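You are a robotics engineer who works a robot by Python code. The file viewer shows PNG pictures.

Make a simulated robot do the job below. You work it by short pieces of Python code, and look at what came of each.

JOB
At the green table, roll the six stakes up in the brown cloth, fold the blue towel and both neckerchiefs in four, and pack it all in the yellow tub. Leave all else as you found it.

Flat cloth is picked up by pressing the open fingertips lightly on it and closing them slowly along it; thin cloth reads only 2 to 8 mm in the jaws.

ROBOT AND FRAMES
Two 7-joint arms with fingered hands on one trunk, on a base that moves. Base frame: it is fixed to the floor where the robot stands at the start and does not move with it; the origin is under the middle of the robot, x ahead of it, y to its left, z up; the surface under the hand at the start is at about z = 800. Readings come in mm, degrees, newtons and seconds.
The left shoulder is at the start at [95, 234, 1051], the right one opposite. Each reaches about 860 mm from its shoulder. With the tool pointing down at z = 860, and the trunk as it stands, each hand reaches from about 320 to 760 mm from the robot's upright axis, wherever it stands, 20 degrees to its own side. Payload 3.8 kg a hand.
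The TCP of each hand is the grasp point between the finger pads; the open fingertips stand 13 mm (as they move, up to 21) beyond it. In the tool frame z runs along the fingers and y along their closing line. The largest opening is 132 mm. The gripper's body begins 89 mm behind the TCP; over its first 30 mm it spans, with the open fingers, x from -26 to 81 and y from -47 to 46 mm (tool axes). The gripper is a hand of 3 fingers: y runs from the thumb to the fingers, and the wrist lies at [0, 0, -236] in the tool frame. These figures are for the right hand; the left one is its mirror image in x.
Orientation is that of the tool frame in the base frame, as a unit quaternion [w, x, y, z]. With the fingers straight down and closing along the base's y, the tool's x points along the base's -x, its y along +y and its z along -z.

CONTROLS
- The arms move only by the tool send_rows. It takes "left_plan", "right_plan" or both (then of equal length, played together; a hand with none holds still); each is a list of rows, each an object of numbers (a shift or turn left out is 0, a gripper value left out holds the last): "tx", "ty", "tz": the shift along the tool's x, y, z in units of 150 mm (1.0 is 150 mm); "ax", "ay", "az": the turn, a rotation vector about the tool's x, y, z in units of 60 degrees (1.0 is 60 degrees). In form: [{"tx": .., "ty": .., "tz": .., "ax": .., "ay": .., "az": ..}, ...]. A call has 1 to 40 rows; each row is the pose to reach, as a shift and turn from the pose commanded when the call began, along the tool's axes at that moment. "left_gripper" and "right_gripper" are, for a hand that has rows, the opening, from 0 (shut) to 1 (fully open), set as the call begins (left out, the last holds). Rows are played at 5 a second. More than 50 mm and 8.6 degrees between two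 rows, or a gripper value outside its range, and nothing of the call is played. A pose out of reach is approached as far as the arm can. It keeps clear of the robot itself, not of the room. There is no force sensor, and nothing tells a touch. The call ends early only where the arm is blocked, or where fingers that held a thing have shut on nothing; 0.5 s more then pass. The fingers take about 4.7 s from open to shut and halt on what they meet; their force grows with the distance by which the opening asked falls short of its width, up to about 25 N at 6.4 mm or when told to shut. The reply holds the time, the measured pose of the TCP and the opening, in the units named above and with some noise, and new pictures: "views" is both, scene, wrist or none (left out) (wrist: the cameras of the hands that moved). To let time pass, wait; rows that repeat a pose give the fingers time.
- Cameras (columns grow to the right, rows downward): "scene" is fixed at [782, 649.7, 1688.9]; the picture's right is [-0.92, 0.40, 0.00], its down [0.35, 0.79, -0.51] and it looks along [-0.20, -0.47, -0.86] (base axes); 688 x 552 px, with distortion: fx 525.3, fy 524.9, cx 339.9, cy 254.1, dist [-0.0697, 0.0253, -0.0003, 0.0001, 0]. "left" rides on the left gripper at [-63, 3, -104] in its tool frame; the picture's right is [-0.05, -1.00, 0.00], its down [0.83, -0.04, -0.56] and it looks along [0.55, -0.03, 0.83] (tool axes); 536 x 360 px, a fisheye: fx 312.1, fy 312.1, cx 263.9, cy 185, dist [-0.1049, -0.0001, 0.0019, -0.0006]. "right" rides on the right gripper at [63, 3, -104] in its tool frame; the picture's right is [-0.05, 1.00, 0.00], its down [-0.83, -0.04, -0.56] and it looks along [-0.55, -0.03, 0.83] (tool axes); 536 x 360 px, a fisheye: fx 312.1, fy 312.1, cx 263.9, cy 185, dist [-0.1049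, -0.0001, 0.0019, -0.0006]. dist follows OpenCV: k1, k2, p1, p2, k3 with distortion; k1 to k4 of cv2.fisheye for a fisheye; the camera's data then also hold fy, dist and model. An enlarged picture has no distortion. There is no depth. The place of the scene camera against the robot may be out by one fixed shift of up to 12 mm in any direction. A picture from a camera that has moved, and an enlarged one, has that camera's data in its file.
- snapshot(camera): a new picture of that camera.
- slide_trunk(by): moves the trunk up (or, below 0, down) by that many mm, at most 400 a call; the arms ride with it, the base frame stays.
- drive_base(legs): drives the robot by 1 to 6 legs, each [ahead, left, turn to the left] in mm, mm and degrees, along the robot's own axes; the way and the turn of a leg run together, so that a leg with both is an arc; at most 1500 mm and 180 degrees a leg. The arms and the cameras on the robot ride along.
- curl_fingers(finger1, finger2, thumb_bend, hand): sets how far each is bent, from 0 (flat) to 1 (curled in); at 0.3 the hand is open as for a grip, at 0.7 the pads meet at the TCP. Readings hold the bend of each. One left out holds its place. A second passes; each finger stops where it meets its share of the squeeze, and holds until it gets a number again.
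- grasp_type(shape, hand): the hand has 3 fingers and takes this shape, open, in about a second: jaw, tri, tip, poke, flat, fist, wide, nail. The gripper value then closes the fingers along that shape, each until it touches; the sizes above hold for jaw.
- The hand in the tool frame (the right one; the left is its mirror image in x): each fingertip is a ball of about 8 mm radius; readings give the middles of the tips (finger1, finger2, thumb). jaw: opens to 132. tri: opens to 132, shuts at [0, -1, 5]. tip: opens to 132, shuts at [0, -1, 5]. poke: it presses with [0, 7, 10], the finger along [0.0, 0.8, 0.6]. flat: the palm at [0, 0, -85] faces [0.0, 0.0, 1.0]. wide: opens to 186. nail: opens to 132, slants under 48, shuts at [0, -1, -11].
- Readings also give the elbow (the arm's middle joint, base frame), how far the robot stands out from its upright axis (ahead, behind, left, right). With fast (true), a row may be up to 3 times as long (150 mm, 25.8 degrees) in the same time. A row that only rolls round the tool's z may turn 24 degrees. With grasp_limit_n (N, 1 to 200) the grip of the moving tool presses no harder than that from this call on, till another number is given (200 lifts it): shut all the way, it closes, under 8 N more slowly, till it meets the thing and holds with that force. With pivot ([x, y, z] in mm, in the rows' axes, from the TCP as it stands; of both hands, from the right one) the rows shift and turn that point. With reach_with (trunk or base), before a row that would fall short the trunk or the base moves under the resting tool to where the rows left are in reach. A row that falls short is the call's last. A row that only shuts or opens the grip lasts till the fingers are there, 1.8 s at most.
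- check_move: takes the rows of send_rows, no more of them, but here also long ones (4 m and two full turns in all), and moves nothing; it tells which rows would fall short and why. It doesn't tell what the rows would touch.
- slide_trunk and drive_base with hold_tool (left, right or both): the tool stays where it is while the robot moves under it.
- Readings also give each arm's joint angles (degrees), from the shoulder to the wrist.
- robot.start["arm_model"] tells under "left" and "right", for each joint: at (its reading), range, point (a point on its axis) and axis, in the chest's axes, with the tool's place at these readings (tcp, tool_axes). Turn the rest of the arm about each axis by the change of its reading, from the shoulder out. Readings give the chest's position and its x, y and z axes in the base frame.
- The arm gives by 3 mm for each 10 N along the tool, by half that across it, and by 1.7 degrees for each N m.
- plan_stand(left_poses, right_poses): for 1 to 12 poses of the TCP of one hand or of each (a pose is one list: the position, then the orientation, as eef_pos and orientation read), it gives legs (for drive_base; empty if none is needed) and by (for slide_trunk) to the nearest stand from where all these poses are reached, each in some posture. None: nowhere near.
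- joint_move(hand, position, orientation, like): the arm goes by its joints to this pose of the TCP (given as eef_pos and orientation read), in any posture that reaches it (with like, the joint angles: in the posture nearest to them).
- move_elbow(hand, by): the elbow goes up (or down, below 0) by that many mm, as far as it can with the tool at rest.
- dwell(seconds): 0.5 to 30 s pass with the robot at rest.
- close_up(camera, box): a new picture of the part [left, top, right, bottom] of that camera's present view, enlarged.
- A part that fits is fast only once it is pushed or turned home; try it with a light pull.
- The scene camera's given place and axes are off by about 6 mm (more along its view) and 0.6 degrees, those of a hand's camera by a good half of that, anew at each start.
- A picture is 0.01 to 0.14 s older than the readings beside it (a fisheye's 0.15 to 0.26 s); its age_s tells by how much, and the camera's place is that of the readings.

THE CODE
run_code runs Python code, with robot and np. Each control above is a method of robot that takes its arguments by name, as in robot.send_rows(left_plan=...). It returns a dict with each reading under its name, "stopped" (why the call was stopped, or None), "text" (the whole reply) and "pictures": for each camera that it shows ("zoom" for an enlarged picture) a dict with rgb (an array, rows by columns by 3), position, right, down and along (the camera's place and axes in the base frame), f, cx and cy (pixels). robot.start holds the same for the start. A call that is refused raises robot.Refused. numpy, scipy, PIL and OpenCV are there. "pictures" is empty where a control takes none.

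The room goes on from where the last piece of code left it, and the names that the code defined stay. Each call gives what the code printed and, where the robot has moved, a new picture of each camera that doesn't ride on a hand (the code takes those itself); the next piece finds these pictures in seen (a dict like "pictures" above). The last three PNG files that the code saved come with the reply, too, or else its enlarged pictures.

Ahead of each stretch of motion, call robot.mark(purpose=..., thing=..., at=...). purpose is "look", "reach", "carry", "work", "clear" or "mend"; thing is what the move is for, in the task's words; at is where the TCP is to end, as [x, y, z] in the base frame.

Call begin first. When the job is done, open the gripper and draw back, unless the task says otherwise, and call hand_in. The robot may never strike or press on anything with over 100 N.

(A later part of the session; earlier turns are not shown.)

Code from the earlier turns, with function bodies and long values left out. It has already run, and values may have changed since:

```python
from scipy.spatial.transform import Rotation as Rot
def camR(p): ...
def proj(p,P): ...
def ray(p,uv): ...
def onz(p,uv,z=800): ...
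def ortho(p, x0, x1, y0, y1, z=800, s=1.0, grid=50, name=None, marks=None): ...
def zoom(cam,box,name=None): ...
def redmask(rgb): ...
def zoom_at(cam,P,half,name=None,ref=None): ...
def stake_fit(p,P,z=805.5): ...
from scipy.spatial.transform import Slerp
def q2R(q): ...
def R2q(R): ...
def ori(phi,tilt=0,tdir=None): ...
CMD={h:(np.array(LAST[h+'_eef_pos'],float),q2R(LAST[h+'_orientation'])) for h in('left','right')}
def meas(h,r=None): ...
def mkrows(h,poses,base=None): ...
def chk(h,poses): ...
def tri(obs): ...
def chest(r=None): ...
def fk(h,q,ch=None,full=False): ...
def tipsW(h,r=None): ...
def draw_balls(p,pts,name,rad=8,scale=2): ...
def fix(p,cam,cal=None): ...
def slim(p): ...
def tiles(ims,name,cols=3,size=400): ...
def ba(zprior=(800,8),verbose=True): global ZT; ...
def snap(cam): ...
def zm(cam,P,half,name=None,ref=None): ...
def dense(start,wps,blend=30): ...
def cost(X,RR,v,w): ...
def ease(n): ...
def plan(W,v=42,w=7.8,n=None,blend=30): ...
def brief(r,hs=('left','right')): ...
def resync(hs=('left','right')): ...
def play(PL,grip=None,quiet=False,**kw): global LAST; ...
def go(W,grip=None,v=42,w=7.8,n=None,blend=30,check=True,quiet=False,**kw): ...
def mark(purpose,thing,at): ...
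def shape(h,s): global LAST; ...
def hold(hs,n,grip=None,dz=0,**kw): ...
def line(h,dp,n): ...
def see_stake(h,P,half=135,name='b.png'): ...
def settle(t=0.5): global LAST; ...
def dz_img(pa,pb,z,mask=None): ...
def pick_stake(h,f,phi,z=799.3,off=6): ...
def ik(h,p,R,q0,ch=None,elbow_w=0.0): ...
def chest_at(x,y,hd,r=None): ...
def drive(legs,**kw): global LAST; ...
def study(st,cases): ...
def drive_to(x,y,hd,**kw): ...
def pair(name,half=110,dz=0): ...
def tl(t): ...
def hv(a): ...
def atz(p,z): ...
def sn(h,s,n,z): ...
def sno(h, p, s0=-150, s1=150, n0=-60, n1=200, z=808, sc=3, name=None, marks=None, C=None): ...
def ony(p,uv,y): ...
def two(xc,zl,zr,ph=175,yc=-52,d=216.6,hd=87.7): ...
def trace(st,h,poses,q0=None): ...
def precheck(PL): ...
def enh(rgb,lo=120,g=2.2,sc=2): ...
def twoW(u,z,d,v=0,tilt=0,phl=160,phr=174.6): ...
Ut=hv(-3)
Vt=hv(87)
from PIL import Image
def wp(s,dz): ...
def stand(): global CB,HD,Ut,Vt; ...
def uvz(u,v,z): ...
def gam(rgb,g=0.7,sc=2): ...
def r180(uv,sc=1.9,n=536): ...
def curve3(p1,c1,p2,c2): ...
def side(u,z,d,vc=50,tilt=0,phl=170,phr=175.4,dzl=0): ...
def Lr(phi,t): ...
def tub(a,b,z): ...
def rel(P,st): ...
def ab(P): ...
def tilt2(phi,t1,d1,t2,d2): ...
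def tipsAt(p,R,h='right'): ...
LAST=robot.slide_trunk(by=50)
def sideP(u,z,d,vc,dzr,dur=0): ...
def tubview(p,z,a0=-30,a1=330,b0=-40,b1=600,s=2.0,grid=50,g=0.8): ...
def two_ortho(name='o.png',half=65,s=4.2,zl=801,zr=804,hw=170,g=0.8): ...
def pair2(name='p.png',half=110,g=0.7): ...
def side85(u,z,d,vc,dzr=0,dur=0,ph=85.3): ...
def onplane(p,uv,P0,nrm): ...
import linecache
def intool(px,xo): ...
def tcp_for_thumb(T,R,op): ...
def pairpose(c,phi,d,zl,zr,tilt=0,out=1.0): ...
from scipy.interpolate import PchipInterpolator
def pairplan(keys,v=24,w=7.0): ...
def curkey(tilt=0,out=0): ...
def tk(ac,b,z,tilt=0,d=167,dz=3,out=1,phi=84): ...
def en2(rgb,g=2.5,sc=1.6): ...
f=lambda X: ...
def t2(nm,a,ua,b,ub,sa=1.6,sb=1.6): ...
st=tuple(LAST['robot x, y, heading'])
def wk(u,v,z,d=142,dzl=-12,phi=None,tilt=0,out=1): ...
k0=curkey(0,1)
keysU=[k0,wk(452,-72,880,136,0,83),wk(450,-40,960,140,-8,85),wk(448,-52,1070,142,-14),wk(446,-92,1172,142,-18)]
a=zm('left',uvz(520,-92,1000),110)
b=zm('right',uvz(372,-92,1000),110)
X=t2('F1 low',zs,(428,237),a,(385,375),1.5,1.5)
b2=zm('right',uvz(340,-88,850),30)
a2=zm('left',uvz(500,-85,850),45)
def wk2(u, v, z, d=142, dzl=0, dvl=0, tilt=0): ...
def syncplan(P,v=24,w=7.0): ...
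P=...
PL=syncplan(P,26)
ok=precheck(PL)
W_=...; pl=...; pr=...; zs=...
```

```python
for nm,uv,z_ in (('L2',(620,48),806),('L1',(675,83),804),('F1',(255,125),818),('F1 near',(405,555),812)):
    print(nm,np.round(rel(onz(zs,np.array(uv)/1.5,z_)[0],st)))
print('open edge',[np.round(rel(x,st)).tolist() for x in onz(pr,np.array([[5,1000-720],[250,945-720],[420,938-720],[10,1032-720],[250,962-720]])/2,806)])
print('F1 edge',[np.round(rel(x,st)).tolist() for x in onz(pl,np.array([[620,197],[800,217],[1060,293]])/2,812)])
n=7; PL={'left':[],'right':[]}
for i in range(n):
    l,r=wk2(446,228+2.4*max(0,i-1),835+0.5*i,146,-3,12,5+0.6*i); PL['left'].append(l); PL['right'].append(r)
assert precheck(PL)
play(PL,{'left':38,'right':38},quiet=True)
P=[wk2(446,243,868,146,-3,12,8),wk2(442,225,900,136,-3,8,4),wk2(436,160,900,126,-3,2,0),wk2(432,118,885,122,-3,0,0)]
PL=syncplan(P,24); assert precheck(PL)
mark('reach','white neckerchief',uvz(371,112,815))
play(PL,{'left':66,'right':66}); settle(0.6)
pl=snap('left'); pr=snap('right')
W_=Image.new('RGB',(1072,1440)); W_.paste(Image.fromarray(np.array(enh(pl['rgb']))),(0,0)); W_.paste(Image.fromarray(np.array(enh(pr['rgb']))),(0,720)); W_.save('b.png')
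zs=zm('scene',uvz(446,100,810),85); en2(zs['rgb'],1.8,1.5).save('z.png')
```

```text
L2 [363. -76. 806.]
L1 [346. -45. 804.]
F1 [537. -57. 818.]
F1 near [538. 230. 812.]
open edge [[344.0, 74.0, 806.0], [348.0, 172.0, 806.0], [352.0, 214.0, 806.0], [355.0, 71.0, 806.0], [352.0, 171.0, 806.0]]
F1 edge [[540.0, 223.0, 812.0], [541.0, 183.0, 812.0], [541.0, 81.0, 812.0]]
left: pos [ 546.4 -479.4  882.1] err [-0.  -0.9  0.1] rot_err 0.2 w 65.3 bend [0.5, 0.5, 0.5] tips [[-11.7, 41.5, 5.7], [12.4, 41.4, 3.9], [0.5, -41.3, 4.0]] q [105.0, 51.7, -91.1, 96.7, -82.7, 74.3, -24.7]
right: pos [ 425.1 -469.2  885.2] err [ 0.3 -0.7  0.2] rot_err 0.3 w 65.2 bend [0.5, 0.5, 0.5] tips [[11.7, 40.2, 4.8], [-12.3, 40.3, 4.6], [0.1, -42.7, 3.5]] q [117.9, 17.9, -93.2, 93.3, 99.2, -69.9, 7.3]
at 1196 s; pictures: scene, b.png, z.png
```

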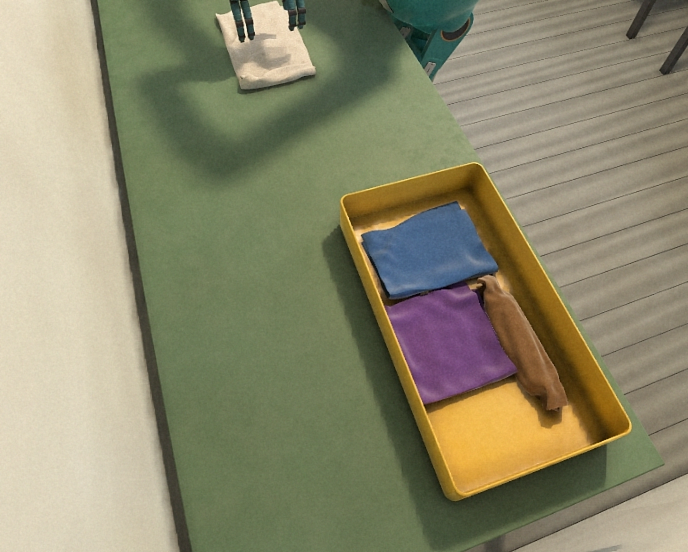

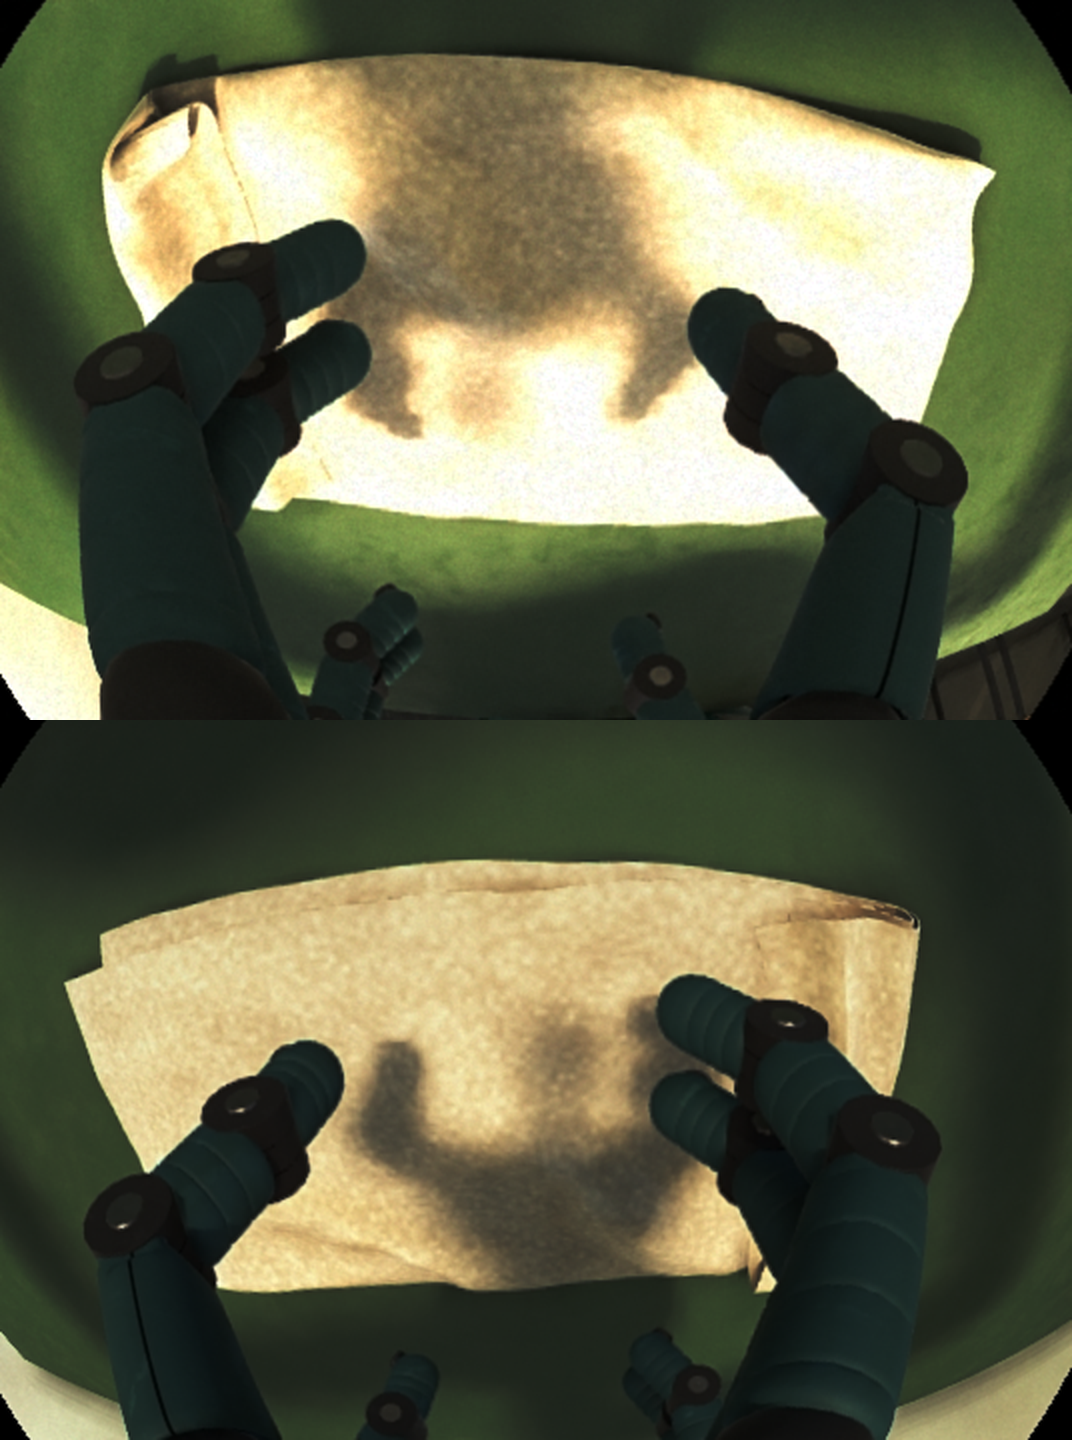

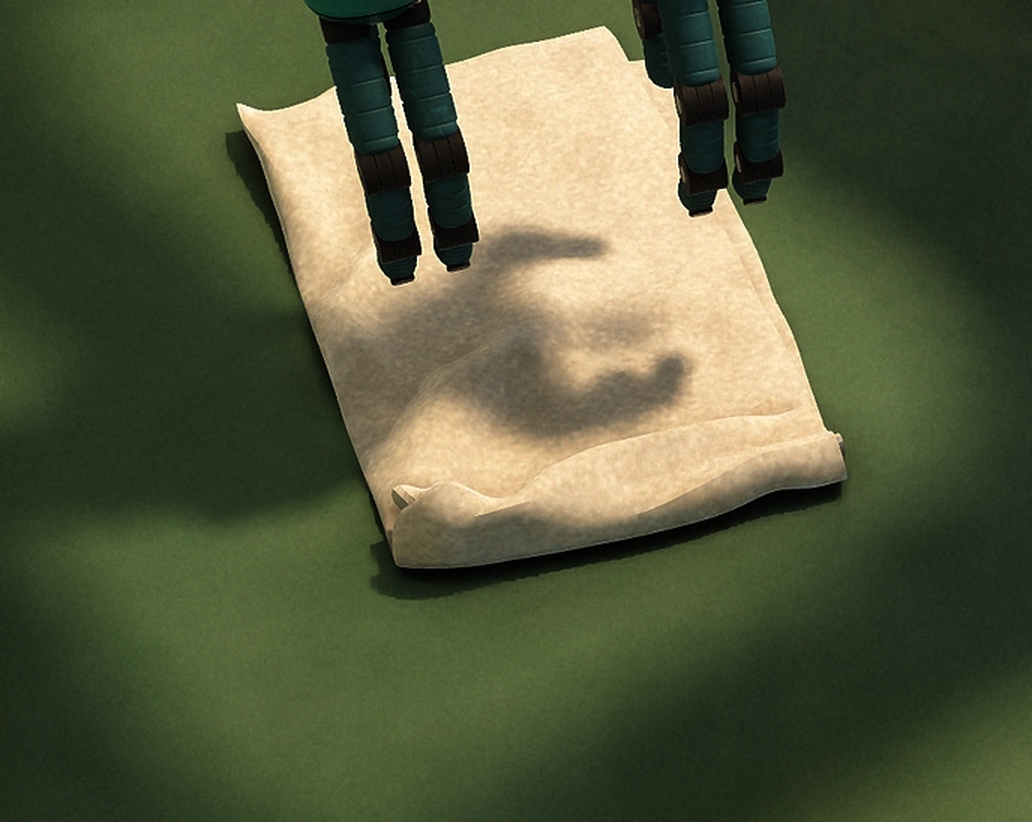

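```python
def R_(p,uv,z,sc=2): return np.round(rel(onz(p,np.array(uv)/sc,z)[0],st)[:2],1)
print('right cam: L1',R_(pr,(101,935-720),805.5),'L2',R_(pr,(65,983-720),807),'nose',R_(pr,(918,925-720),814),'hem end',R_(pr,(756,928-720),809),'pleat',R_(pr,(845,930-720),820))
print(' top edge',[R_(pr,(u,v-720),807).tolist() for u,v in ((400,895),(500,889),(650,880))],' bottom edge',[R_(pr,(u,v-720),805.5).tolist() for u,v in ((400,866),(500,860),(650,863))])
print(' L2 end edge',[R_(pr,(u,v-720),807).tolist() for u,v in ((95,1065),(145,1168))])
print('left cam: F1 corner',R_(pl,(995,172),815),R_(pl,(995,172),820),'end edge',R_(pl,(972,260),806),R_(pl,(925,418),804),'nose',R_(pl,(148,95),810),'hem end',R_(pl,(217,85),810),'F1',R_(pl,(400,56),808),R_(pl,(560,58),808),R_(pl,(700,76),808))
print(np.round(rel(t2('F1 corner',pl,(995,172),zs,(237,103),2,1.5),st)))
WR6=zm('right',uvz(365,215,812),60); en2(WR6['rgb'],2.5).save('r.png')
WL6=zm('left',uvz(525,215,812),55); en2(WL6['rgb'],2.0).save('l.png')
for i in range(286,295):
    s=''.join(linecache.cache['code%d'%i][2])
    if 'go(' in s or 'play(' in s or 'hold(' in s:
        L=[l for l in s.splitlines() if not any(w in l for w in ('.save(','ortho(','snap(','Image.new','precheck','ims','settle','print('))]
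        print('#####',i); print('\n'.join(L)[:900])
```

```text
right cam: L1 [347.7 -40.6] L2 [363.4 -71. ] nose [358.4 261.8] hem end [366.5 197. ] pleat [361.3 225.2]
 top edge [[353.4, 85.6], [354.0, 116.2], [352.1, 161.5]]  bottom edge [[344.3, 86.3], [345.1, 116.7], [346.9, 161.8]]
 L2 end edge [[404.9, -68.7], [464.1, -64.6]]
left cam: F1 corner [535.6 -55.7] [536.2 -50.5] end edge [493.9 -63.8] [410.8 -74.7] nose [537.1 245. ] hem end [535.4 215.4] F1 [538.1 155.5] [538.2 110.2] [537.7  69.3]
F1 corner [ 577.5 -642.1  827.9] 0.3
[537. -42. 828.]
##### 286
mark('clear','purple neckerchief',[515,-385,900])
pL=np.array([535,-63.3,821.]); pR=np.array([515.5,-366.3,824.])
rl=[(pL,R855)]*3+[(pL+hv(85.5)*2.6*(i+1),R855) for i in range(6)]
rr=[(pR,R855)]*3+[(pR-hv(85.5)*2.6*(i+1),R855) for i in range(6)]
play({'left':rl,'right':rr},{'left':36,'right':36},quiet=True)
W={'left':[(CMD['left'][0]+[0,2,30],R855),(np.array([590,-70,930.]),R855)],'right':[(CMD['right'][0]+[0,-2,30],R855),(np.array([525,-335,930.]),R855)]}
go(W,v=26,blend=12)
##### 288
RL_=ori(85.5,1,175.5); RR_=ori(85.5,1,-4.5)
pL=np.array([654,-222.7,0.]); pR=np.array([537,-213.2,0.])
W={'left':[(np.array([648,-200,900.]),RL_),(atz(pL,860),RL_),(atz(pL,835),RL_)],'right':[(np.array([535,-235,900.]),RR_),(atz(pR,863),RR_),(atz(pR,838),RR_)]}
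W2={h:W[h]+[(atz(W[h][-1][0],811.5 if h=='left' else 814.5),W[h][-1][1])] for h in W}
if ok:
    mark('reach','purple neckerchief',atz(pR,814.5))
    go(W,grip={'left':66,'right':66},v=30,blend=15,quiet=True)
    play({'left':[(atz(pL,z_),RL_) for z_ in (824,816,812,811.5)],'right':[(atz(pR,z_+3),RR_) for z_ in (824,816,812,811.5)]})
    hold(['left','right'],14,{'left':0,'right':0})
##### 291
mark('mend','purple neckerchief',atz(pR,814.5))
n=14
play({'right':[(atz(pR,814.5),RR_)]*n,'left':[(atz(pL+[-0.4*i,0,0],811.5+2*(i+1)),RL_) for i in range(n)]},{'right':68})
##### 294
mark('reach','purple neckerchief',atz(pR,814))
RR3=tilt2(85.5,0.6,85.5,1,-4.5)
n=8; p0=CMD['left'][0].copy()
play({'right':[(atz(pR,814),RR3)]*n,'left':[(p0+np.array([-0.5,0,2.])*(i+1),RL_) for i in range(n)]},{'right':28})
at 1196 s; pictures: r.png, l.png
```

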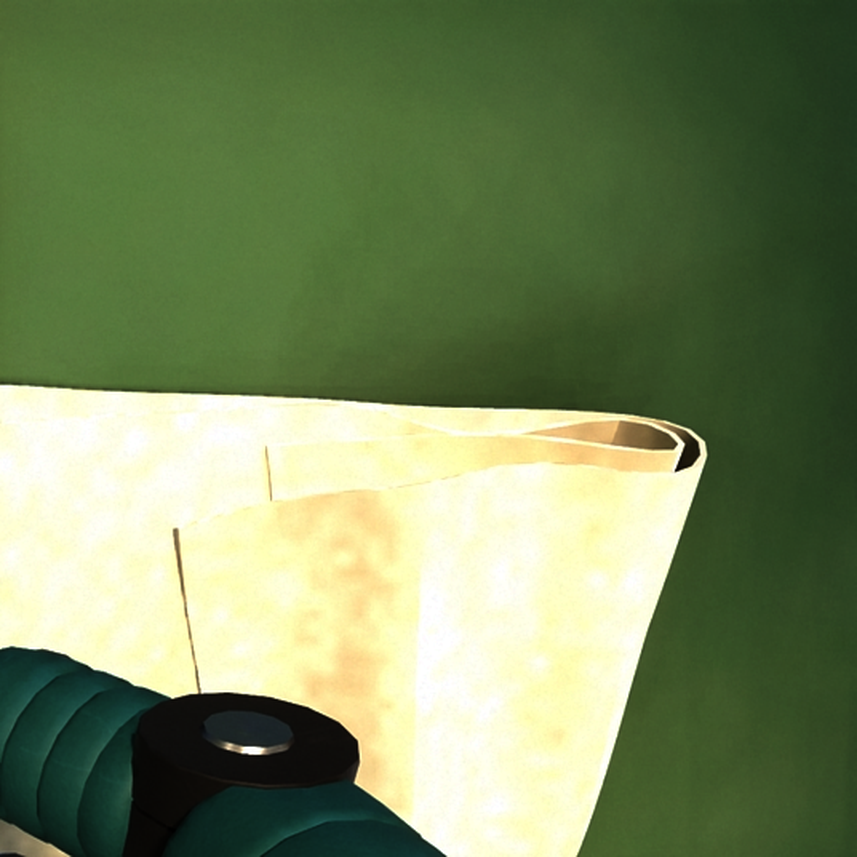

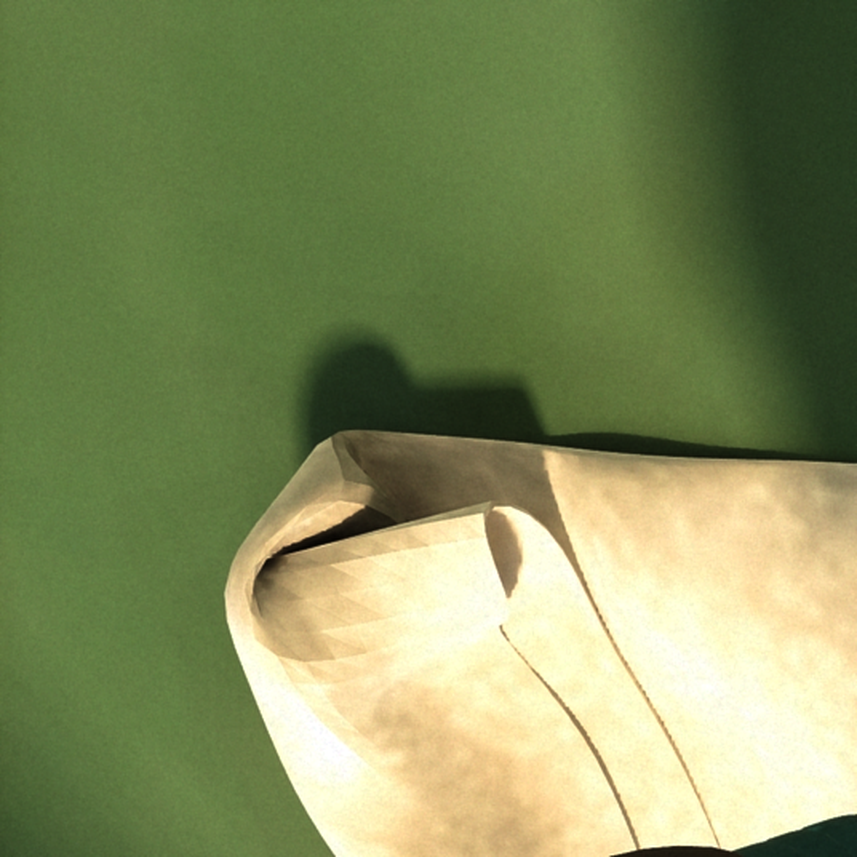

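```python
ph=HD+90+2
RLm=tilt2(ph,0.5,ph,1.5,ph+90); RRm=tilt2(ph,0.6,ph,1.5,ph-90)
pL=uvz(497,144,0); pR=uvz(381,139.5,0)
W={'left':[(atz(pL,850),RLm),(atz(pL,828),RLm)],'right':[(atz(pR,853),RRm),(atz(pR,831),RRm)]}
W2={h:W[h]+[(atz(W[h][-1][0],811.5 if h=='left' else 814),W[h][-1][1])] for h in W}
assert precheck(plan(W2,24,7,None,15))
mark('reach','white neckerchief',atz(pR,814))
PL=plan(W,22,7,None,15)
for h,p_,R,dz in (('left',pL,RLm,0),('right',pR,RRm,2.6)):
    PL[h]+= [(atz(p_,z_+dz),R) for z_ in (819,814,811.8,811.5)]
play(PL)
print(tipsW('left').round(1),tipsW('right').round(1))
hold(['left','right'],8,{'left':26,'right':26})
a=zm('left',tipsW('left').mean(0),110); b=zm('right',tipsW('right').mean(0),110)
W_=Image.new('RGB',(1608,804)); W_.paste(gam(a['rgb'],1.8,1.5),(0,0)); W_.paste(gam(b['rgb'],2.4,1.5),(804,0)); W_.save('p.png')
```

```text
left: pos [ 552.  -453.7  813.4] err [-0.5 -0.8  1.9] rot_err 0.3 w 65.3 bend [0.5, 0.5, 0.5] tips [[-11.1, 41.3, 4.7], [12.4, 41.4, 3.9], [0.5, -41.3, 4.0]] q [99.1, 51.0, -95.0, 93.7, -87.2, 68.2, -25.5]
right: pos [ 437.4 -448.   816.7] err [ 0.9 -0.1  2.6] rot_err 0.5 w 65.2 bend [0.5, 0.5, 0.5] tips [[11.7, 40.2, 4.8], [-12.3, 40.3, 4.6], [0.1, -42.7, 3.5]] q [112.0, 11.1, -97.4, 84.3, 94.5, -65.1, 3.4]
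[[ 564.9 -412.9  808.9]
 [ 541.4 -411.7  810.4]
 [ 549.5 -494.9  808.9]] [[ 427.8 -407.2  812.4]
 [ 451.7 -408.3  813.1]
 [ 435.3 -490.6  812.4]]
left: pos [ 552.1 -453.7  812.9] err [-0.4 -0.8  1.4] rot_err 0.2 w 15.1 bend [0.67, 0.66, 0.66] tips [[-11.9, 14.0, 4.4], [12.0, 13.8, 5.0], [-0.4, -14.6, 2.1]] q [99.0, 51.1, -94.9, 93.8, -87.2, 68.1, -25.5]
right: pos [ 436.8 -448.2  816.3] err [ 0.3 -0.3  2.2] rot_err 0.2 w 16.0 bend [0.67, 0.67, 0.65] tips [[11.6, 13.6, 3.6], [-11.9, 13.2, 3.9], [0.2, -15.0, 2.8]] q [112.1, 10.9, -97.5, 84.2, 94.5, -65.3, 3.4]
at 1201 s; pictures: scene, p.png
```

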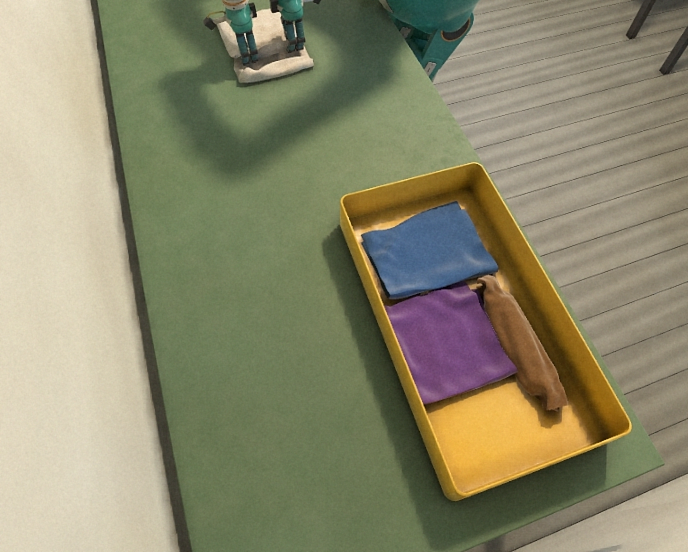

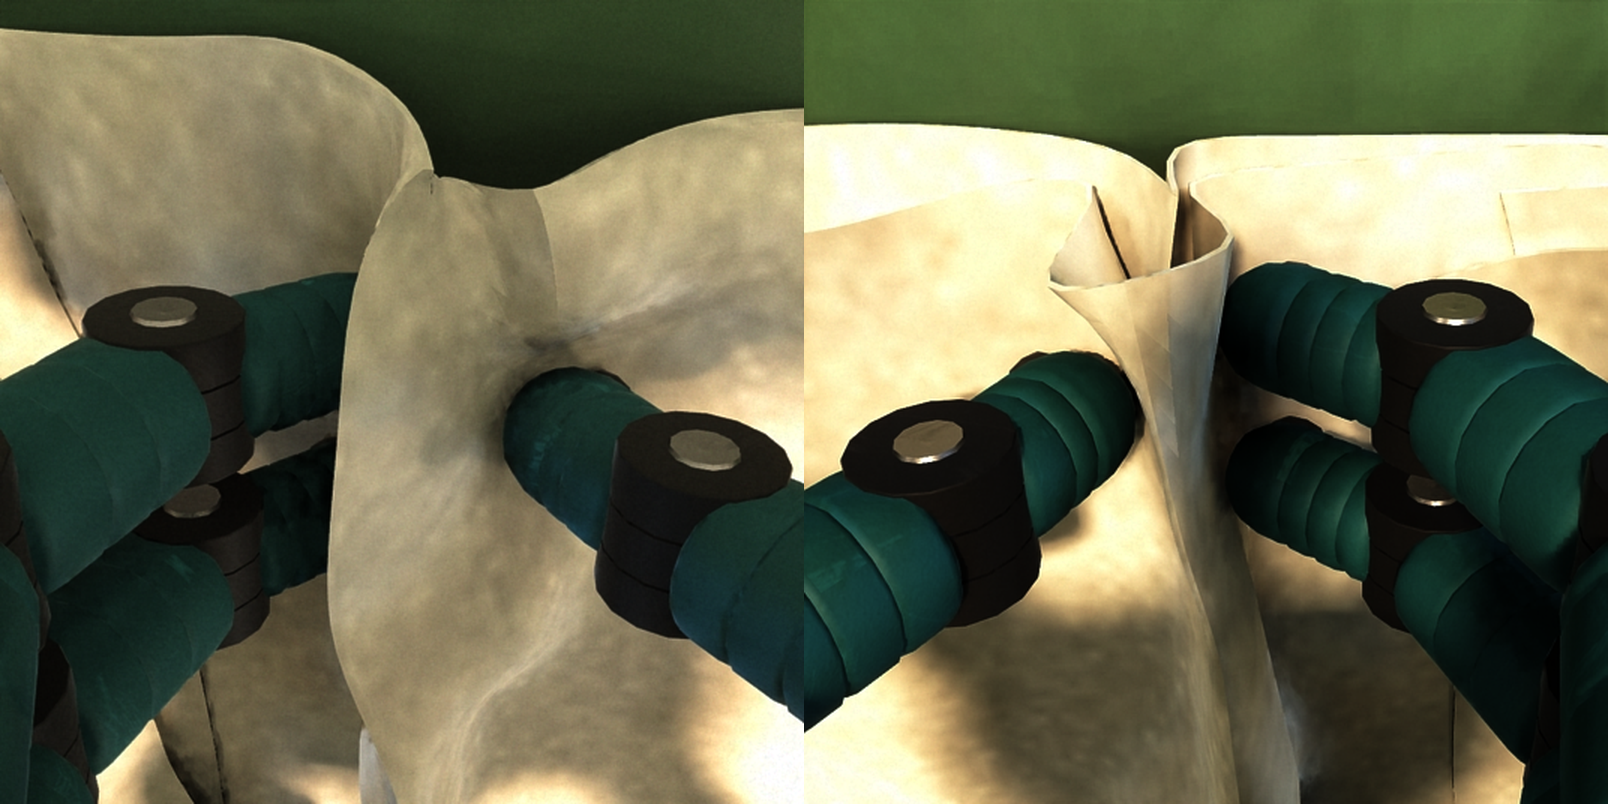

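```python
WR7=zm('right',uvz(355,139,820),42); en2(WR7['rgb'],2.2).save('r.png')
low=np.array([(0,125),(150,125),(260,135),(330,160),(368,192),(366,160),(378,145),(420,137),(600,133)])/1.5
up=np.array([(0,232),(150,193),(290,183),(247,270),(248,287),(330,283),(410,255),(427,238),(390,190),(400,177),(500,160)])/1.5
for nm,uv,u0 in (('low',low,345.5),('up',up,354)):
    X=onplane(b,uv,uvz(u0,139,0),Ut); print(nm,[np.round(rel(x,st)[1:]).astype(int).tolist() for x in X],np.linalg.norm(np.diff(X,axis=0),axis=1).sum())
print(b['position'],np.round(rel(b['position'],st)))
zs=zm('scene',uvz(440,130,810),70); en2(zs['rgb'],1.8,1.5).save('z.png')
```

```text
low [[100, 810], [116, 811], [129, 815], [136, 823], [140, 831], [140, 823], [141, 819], [145, 816], [164, 816]] 86.59365333657841
up [[101, 819], [114, 808], [130, 806], [128, 829], [129, 833], [136, 832], [144, 826], [146, 822], [142, 809], [143, 805], [155, 799]] 113.98589817131301
[ 368.6 -437.4  918.4] [312. 145. 918.]
at 1201 s; pictures: r.png, z.png
```

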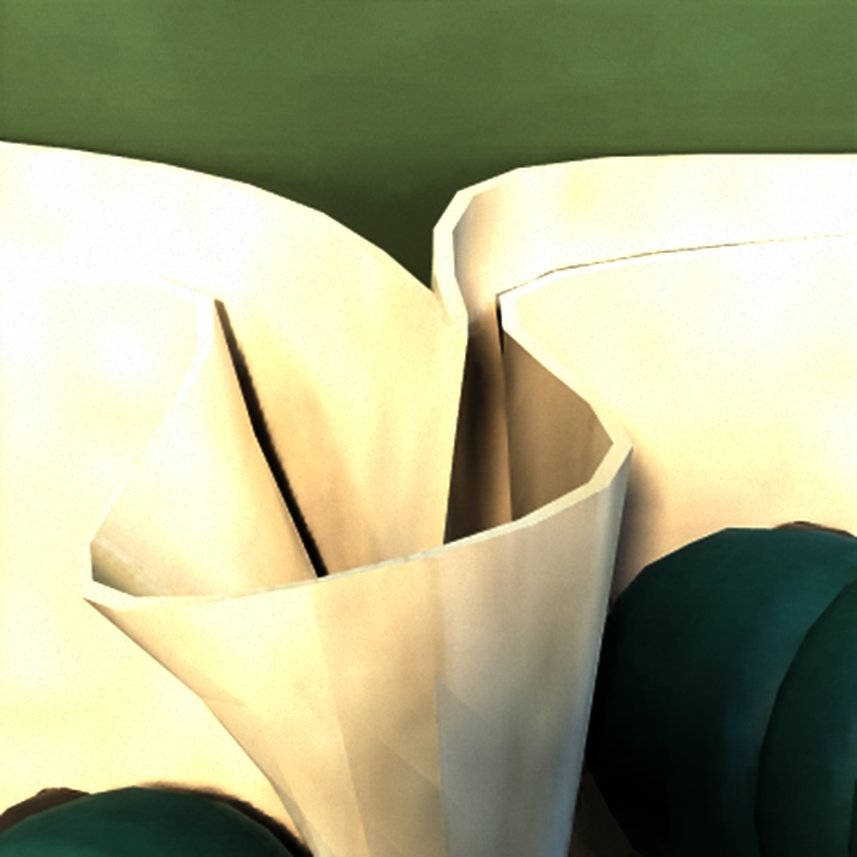

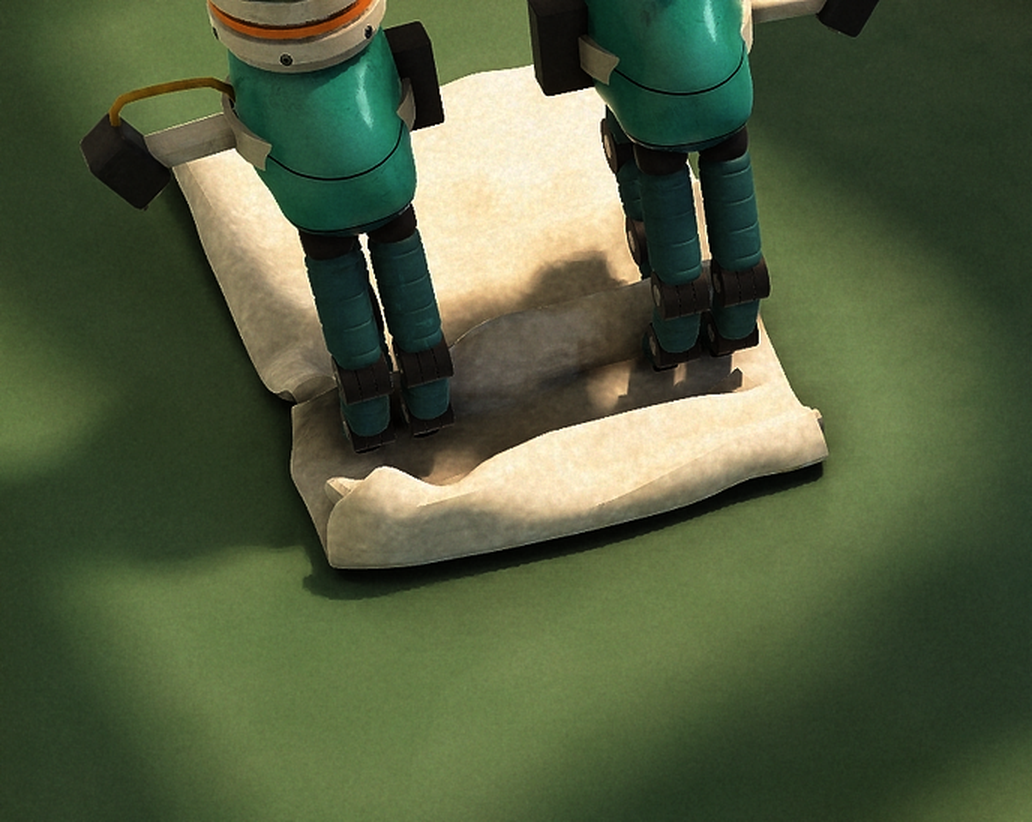

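```python
hold(['left','right'],5,{'left':0,'right':0},dz=1.0)
keys=[curkey(0,1.5),wk(438,140,870,116,-3,ph,0,1.5),wk(434,120,950,116,-3,HD+91,0,1.5),wk(426,50,1005,116,-3,HD+90,0,1.5),wk(421,-28,1012,116,-3,HD+90,0,1.5)]
PL=pairplan(keys,22,7); assert precheck(PL)
mark('work','white neckerchief',PL['right'][-1][0])
play(PL); settle(0.8)
zs=zm('scene',uvz(421,-28,880),55); en2(zs['rgb'],1.4,1.5).save('z.png')
a=zm('left',uvz(500,-28,930),110); b=zm('right',uvz(345,-28,930),90)
W_=Image.new('RGB',(1608,804)); W_.paste(gam(a['rgb'],1.6,1.5),(0,0)); W_.paste(gam(b['rgb'],2.0,1.5),(804,0)); W_.save('p.png')
```

```text
left: pos [ 552.1 -453.6  813.4] err [-0.4 -0.7  0.9] rot_err 0.2 w 7.4 bend [0.7, 0.7, 0.69] tips [[-11.6, 9.3, 4.1], [12.1, 8.9, 3.8], [0.0, -8.2, 2.3]] q [99.1, 51.2, -94.9, 93.8, -87.2, 68.2, -25.5]
right: pos [ 436.8 -448.   816.2] err [ 0.3 -0.1  1.1] rot_err 0.2 w 8.3 bend [0.7, 0.71, 0.68] tips [[12.2, 8.2, 4.6], [-12.0, 8.1, 2.9], [0.1, -8.1, 1.5]] q [112.1, 10.8, -97.5, 84.2, 94.5, -65.3, 3.5]
left: pos [ 520.6 -624.3 1008.4] err [ 0.1 -1.4 -0.6] rot_err 0.1 w 4.1 bend [0.7, 0.7, 0.69] tips [[-12.7, 7.8, 3.4], [12.2, 8.7, 4.0], [0.0, -8.2, 2.3]] q [120.0, 33.7, -84.0, 82.3, -71.0, 86.2, -17.3]
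right: pos [ 405.4 -613.8 1012. ] err [ 0.5 -0.5  0. ] rot_err 0.3 w 5.6 bend [0.7, 0.7, 0.69] tips [[12.2, 8.2, 4.6], [-11.2, 7.8, 3.7], [0.1, -8.1, 1.5]] q [124.7, 49.3, -85.4, 118.3, 109.0, -78.2, 2.9]
at 1209 s; pictures: scene, z.png, p.png
```

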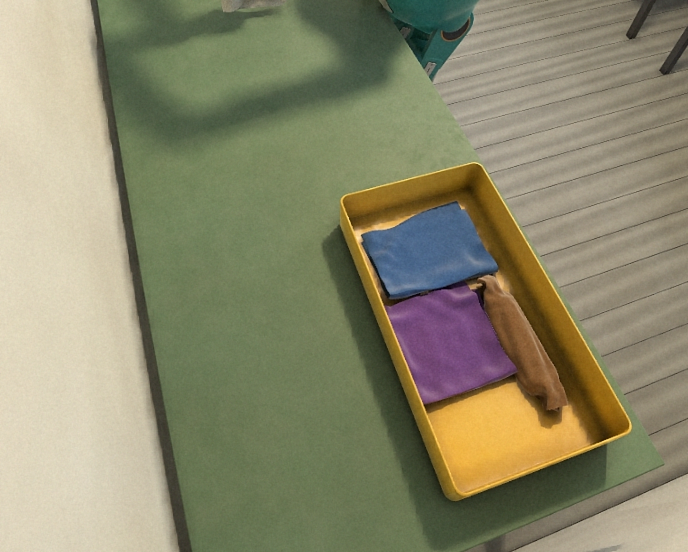

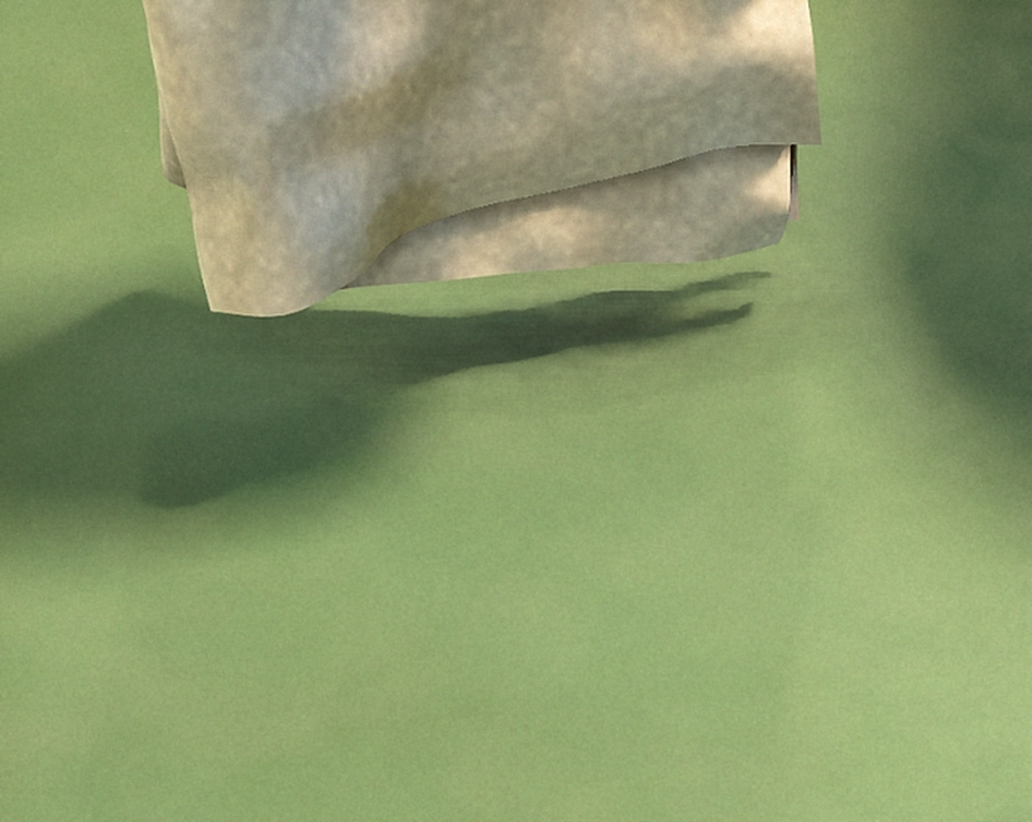

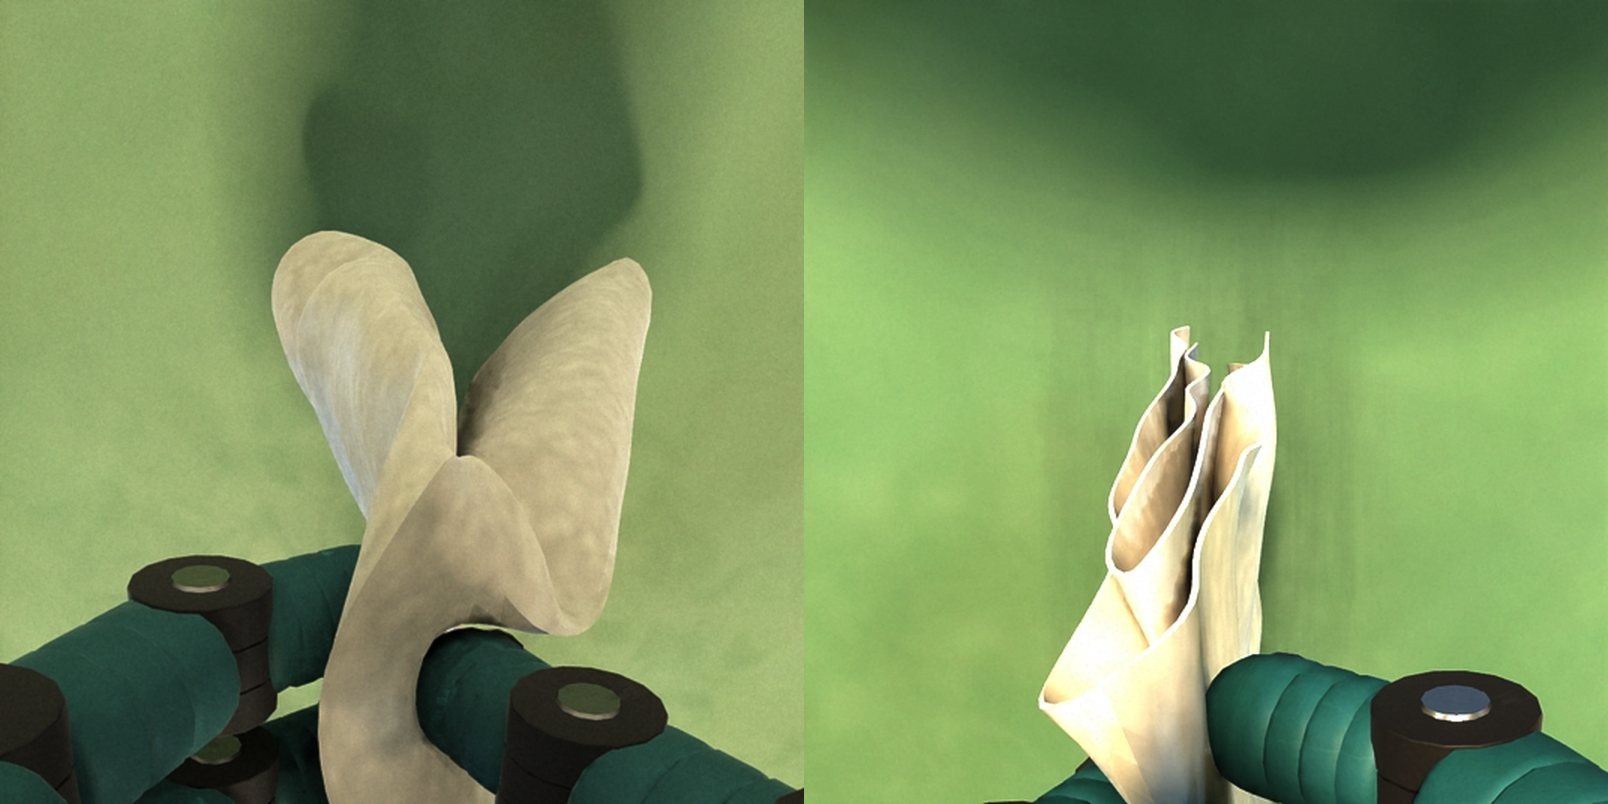

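```python
b2=zm('right',uvz(335,-24,880),36); en2(b2['rgb'],2,1.6).save('r.png')
zs2=zm('scene',uvz(340,-28,850),18); en2(zs2['rgb'],1.2,1.5).save('z.png')
for nm,ps,pc in (('front outer',(821,144),(456,445)),('front inner',(780,243),(463,332)),('front inner b',(780,243),(428,364)),('back',(798,219),(384,327)),('back b',(798,219),(392,345)),('back c',(798,219),(463,332))):
    X,e=tri([(zs,[np.array(ps)/1.5]),(b,[np.array(pc)/1.5])]); print(nm,np.round(rel(X,st)),round(e[0],1))
for nm,ps,pc in (('F1 front',(211,311),(330,232)),('F1 back',(163,176),(628,259))):
    X,e=tri([(zs,[np.array(ps)/1.5]),(a,[np.array(pc)/1.5])]); print(nm,np.round(rel(X,st)),round(e[0],1))
for nm,uv,u0 in (('inner crest',(311,570),327),('outer crest',(238,705),336)):
    print(nm,np.round(rel(onplane(b,np.array(uv)/1.5,uvz(u0,0,0),Ut)[0],st)))
```

```text
front outer [350. -17. 863.] 11.8
front inner [349. -20. 826.] 3.9
front inner b [352. -27. 823.] 0.7
back [343. -38. 822.] 0.5
back b [345. -35. 825.] 2.1
back c [345. -19. 834.] 1.6
F1 front [520.  -7. 852.] 0.2
F1 back [518. -86. 844.] 0.2
inner crest [ 327.  -33. 1027.]
outer crest [ 336.  -39. 1033.]
at 1210 s; pictures: r.png, z.png
```

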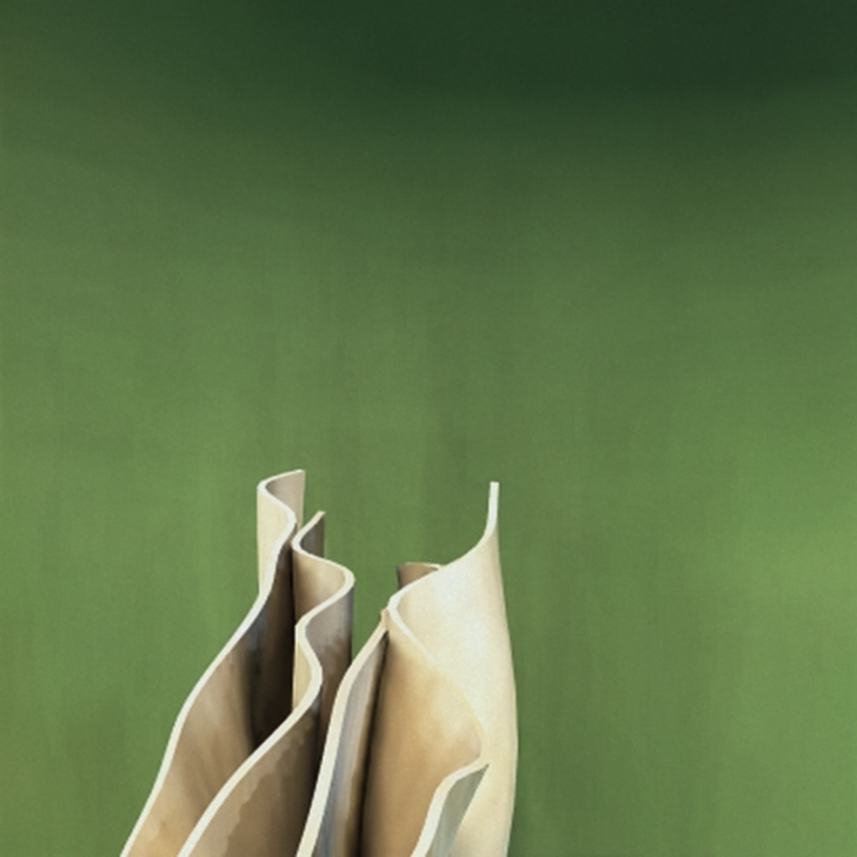

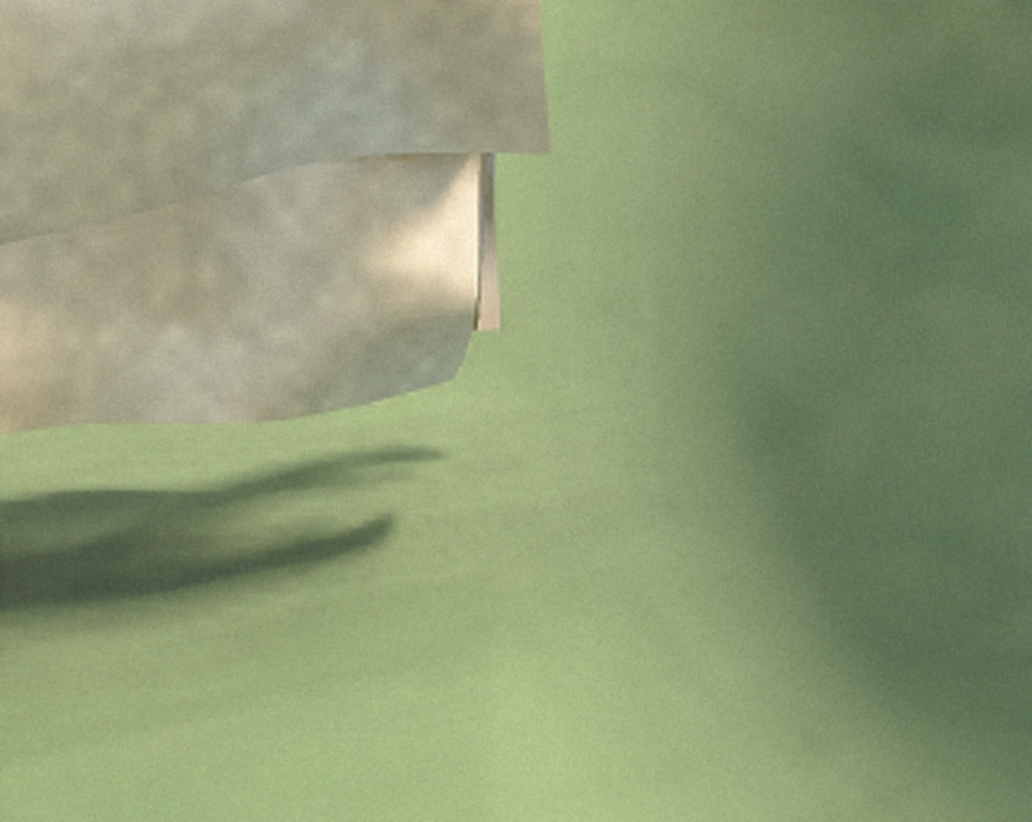

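```python
hd=-6.0
B=tub(120,48,0)-hv(hd)*363-hv(hd+90)*(-28); print(B)
stB=(B[0],B[1],hd)
for h,a_,R in (('left',236,ori(84,1.5,174)),('right',120,ori(84,1.5,-6))):
    for row in trace(stB,h,[(tub(a_,b_,z_),R) for b_,z_ in [(48,1010),(150,898),(215,845)]]): print(h,row)
mark('carry','white neckerchief',tub(120,200,850))
drive_to(B[0],B[1]-6,hd); stand(); settle(0.6)
print(LAST['robot x, y, heading'],ab(CMD['left'][0]),ab(CMD['right'][0]),CMD['left'][0][2],LAST['left_elbow'])
z=zm('scene',tub(170,20,900),80); gam(z['rgb'],0.9,1.5).save('z.png')
pl=snap('left'); pr=snap('right')
W_=Image.new('RGB',(1072,1440)); W_.paste(gam(pl['rgb'],1.0,2),(0,0)); W_.paste(gam(pr['rgb'],1.2,2),(0,720)); W_.save('b.png')
```

```text
[ 20.3 226.    0. ]
left (0, [120, 34, -84, 82, -71, 86, -17], [414, 433, 1258])
left (0, [108, 47, -90, 97, -81, 75, -19], [417, 523, 1208])
left (0, [102, 54, -94, 100, -86, 70, -24], [405, 571, 1185])
right (0, [125, 49, -86, 118, 109, -78, 3], [329, -131, 1297])
right (0, [118, 26, -92, 104, 97, -71, 11], [373, -21, 1230])
right (0, [115, 12, -95, 89, 95, -69, 9], [373, 48, 1187])
base [24.7, 214.9, -6.2] None 1217.0
left: pos [ 494.   135.7 1009.3] err [0. 0. 0.] rot_err 0.0 w 4.1 bend [0.7, 0.7, 0.69] tips [[-12.7, 7.8, 3.4], [12.2, 8.7, 4.0], [0.0, -8.2, 2.3]] q [120.0, 33.9, -83.9, 82.5, -71.0, 86.2, -17.3]
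right: pos [ 379.3  148.8 1012. ] err [0. 0. 0.] rot_err 0.0 w 5.6 bend [0.7, 0.7, 0.69] tips [[12.2, 8.2, 4.6], [-11.2, 7.8, 3.7], [0.1, -8.1, 1.5]] q [124.7, 49.3, -85.4, 118.3, 109.0, -78.3, 3.0]
[24.7, 215.0, -6.2] (237.6, 35.7) (122.1, 36.8) 1009.3 [416.0, 422.9, 1258.1]
at 1218 s; pictures: scene, z.png, b.png
```

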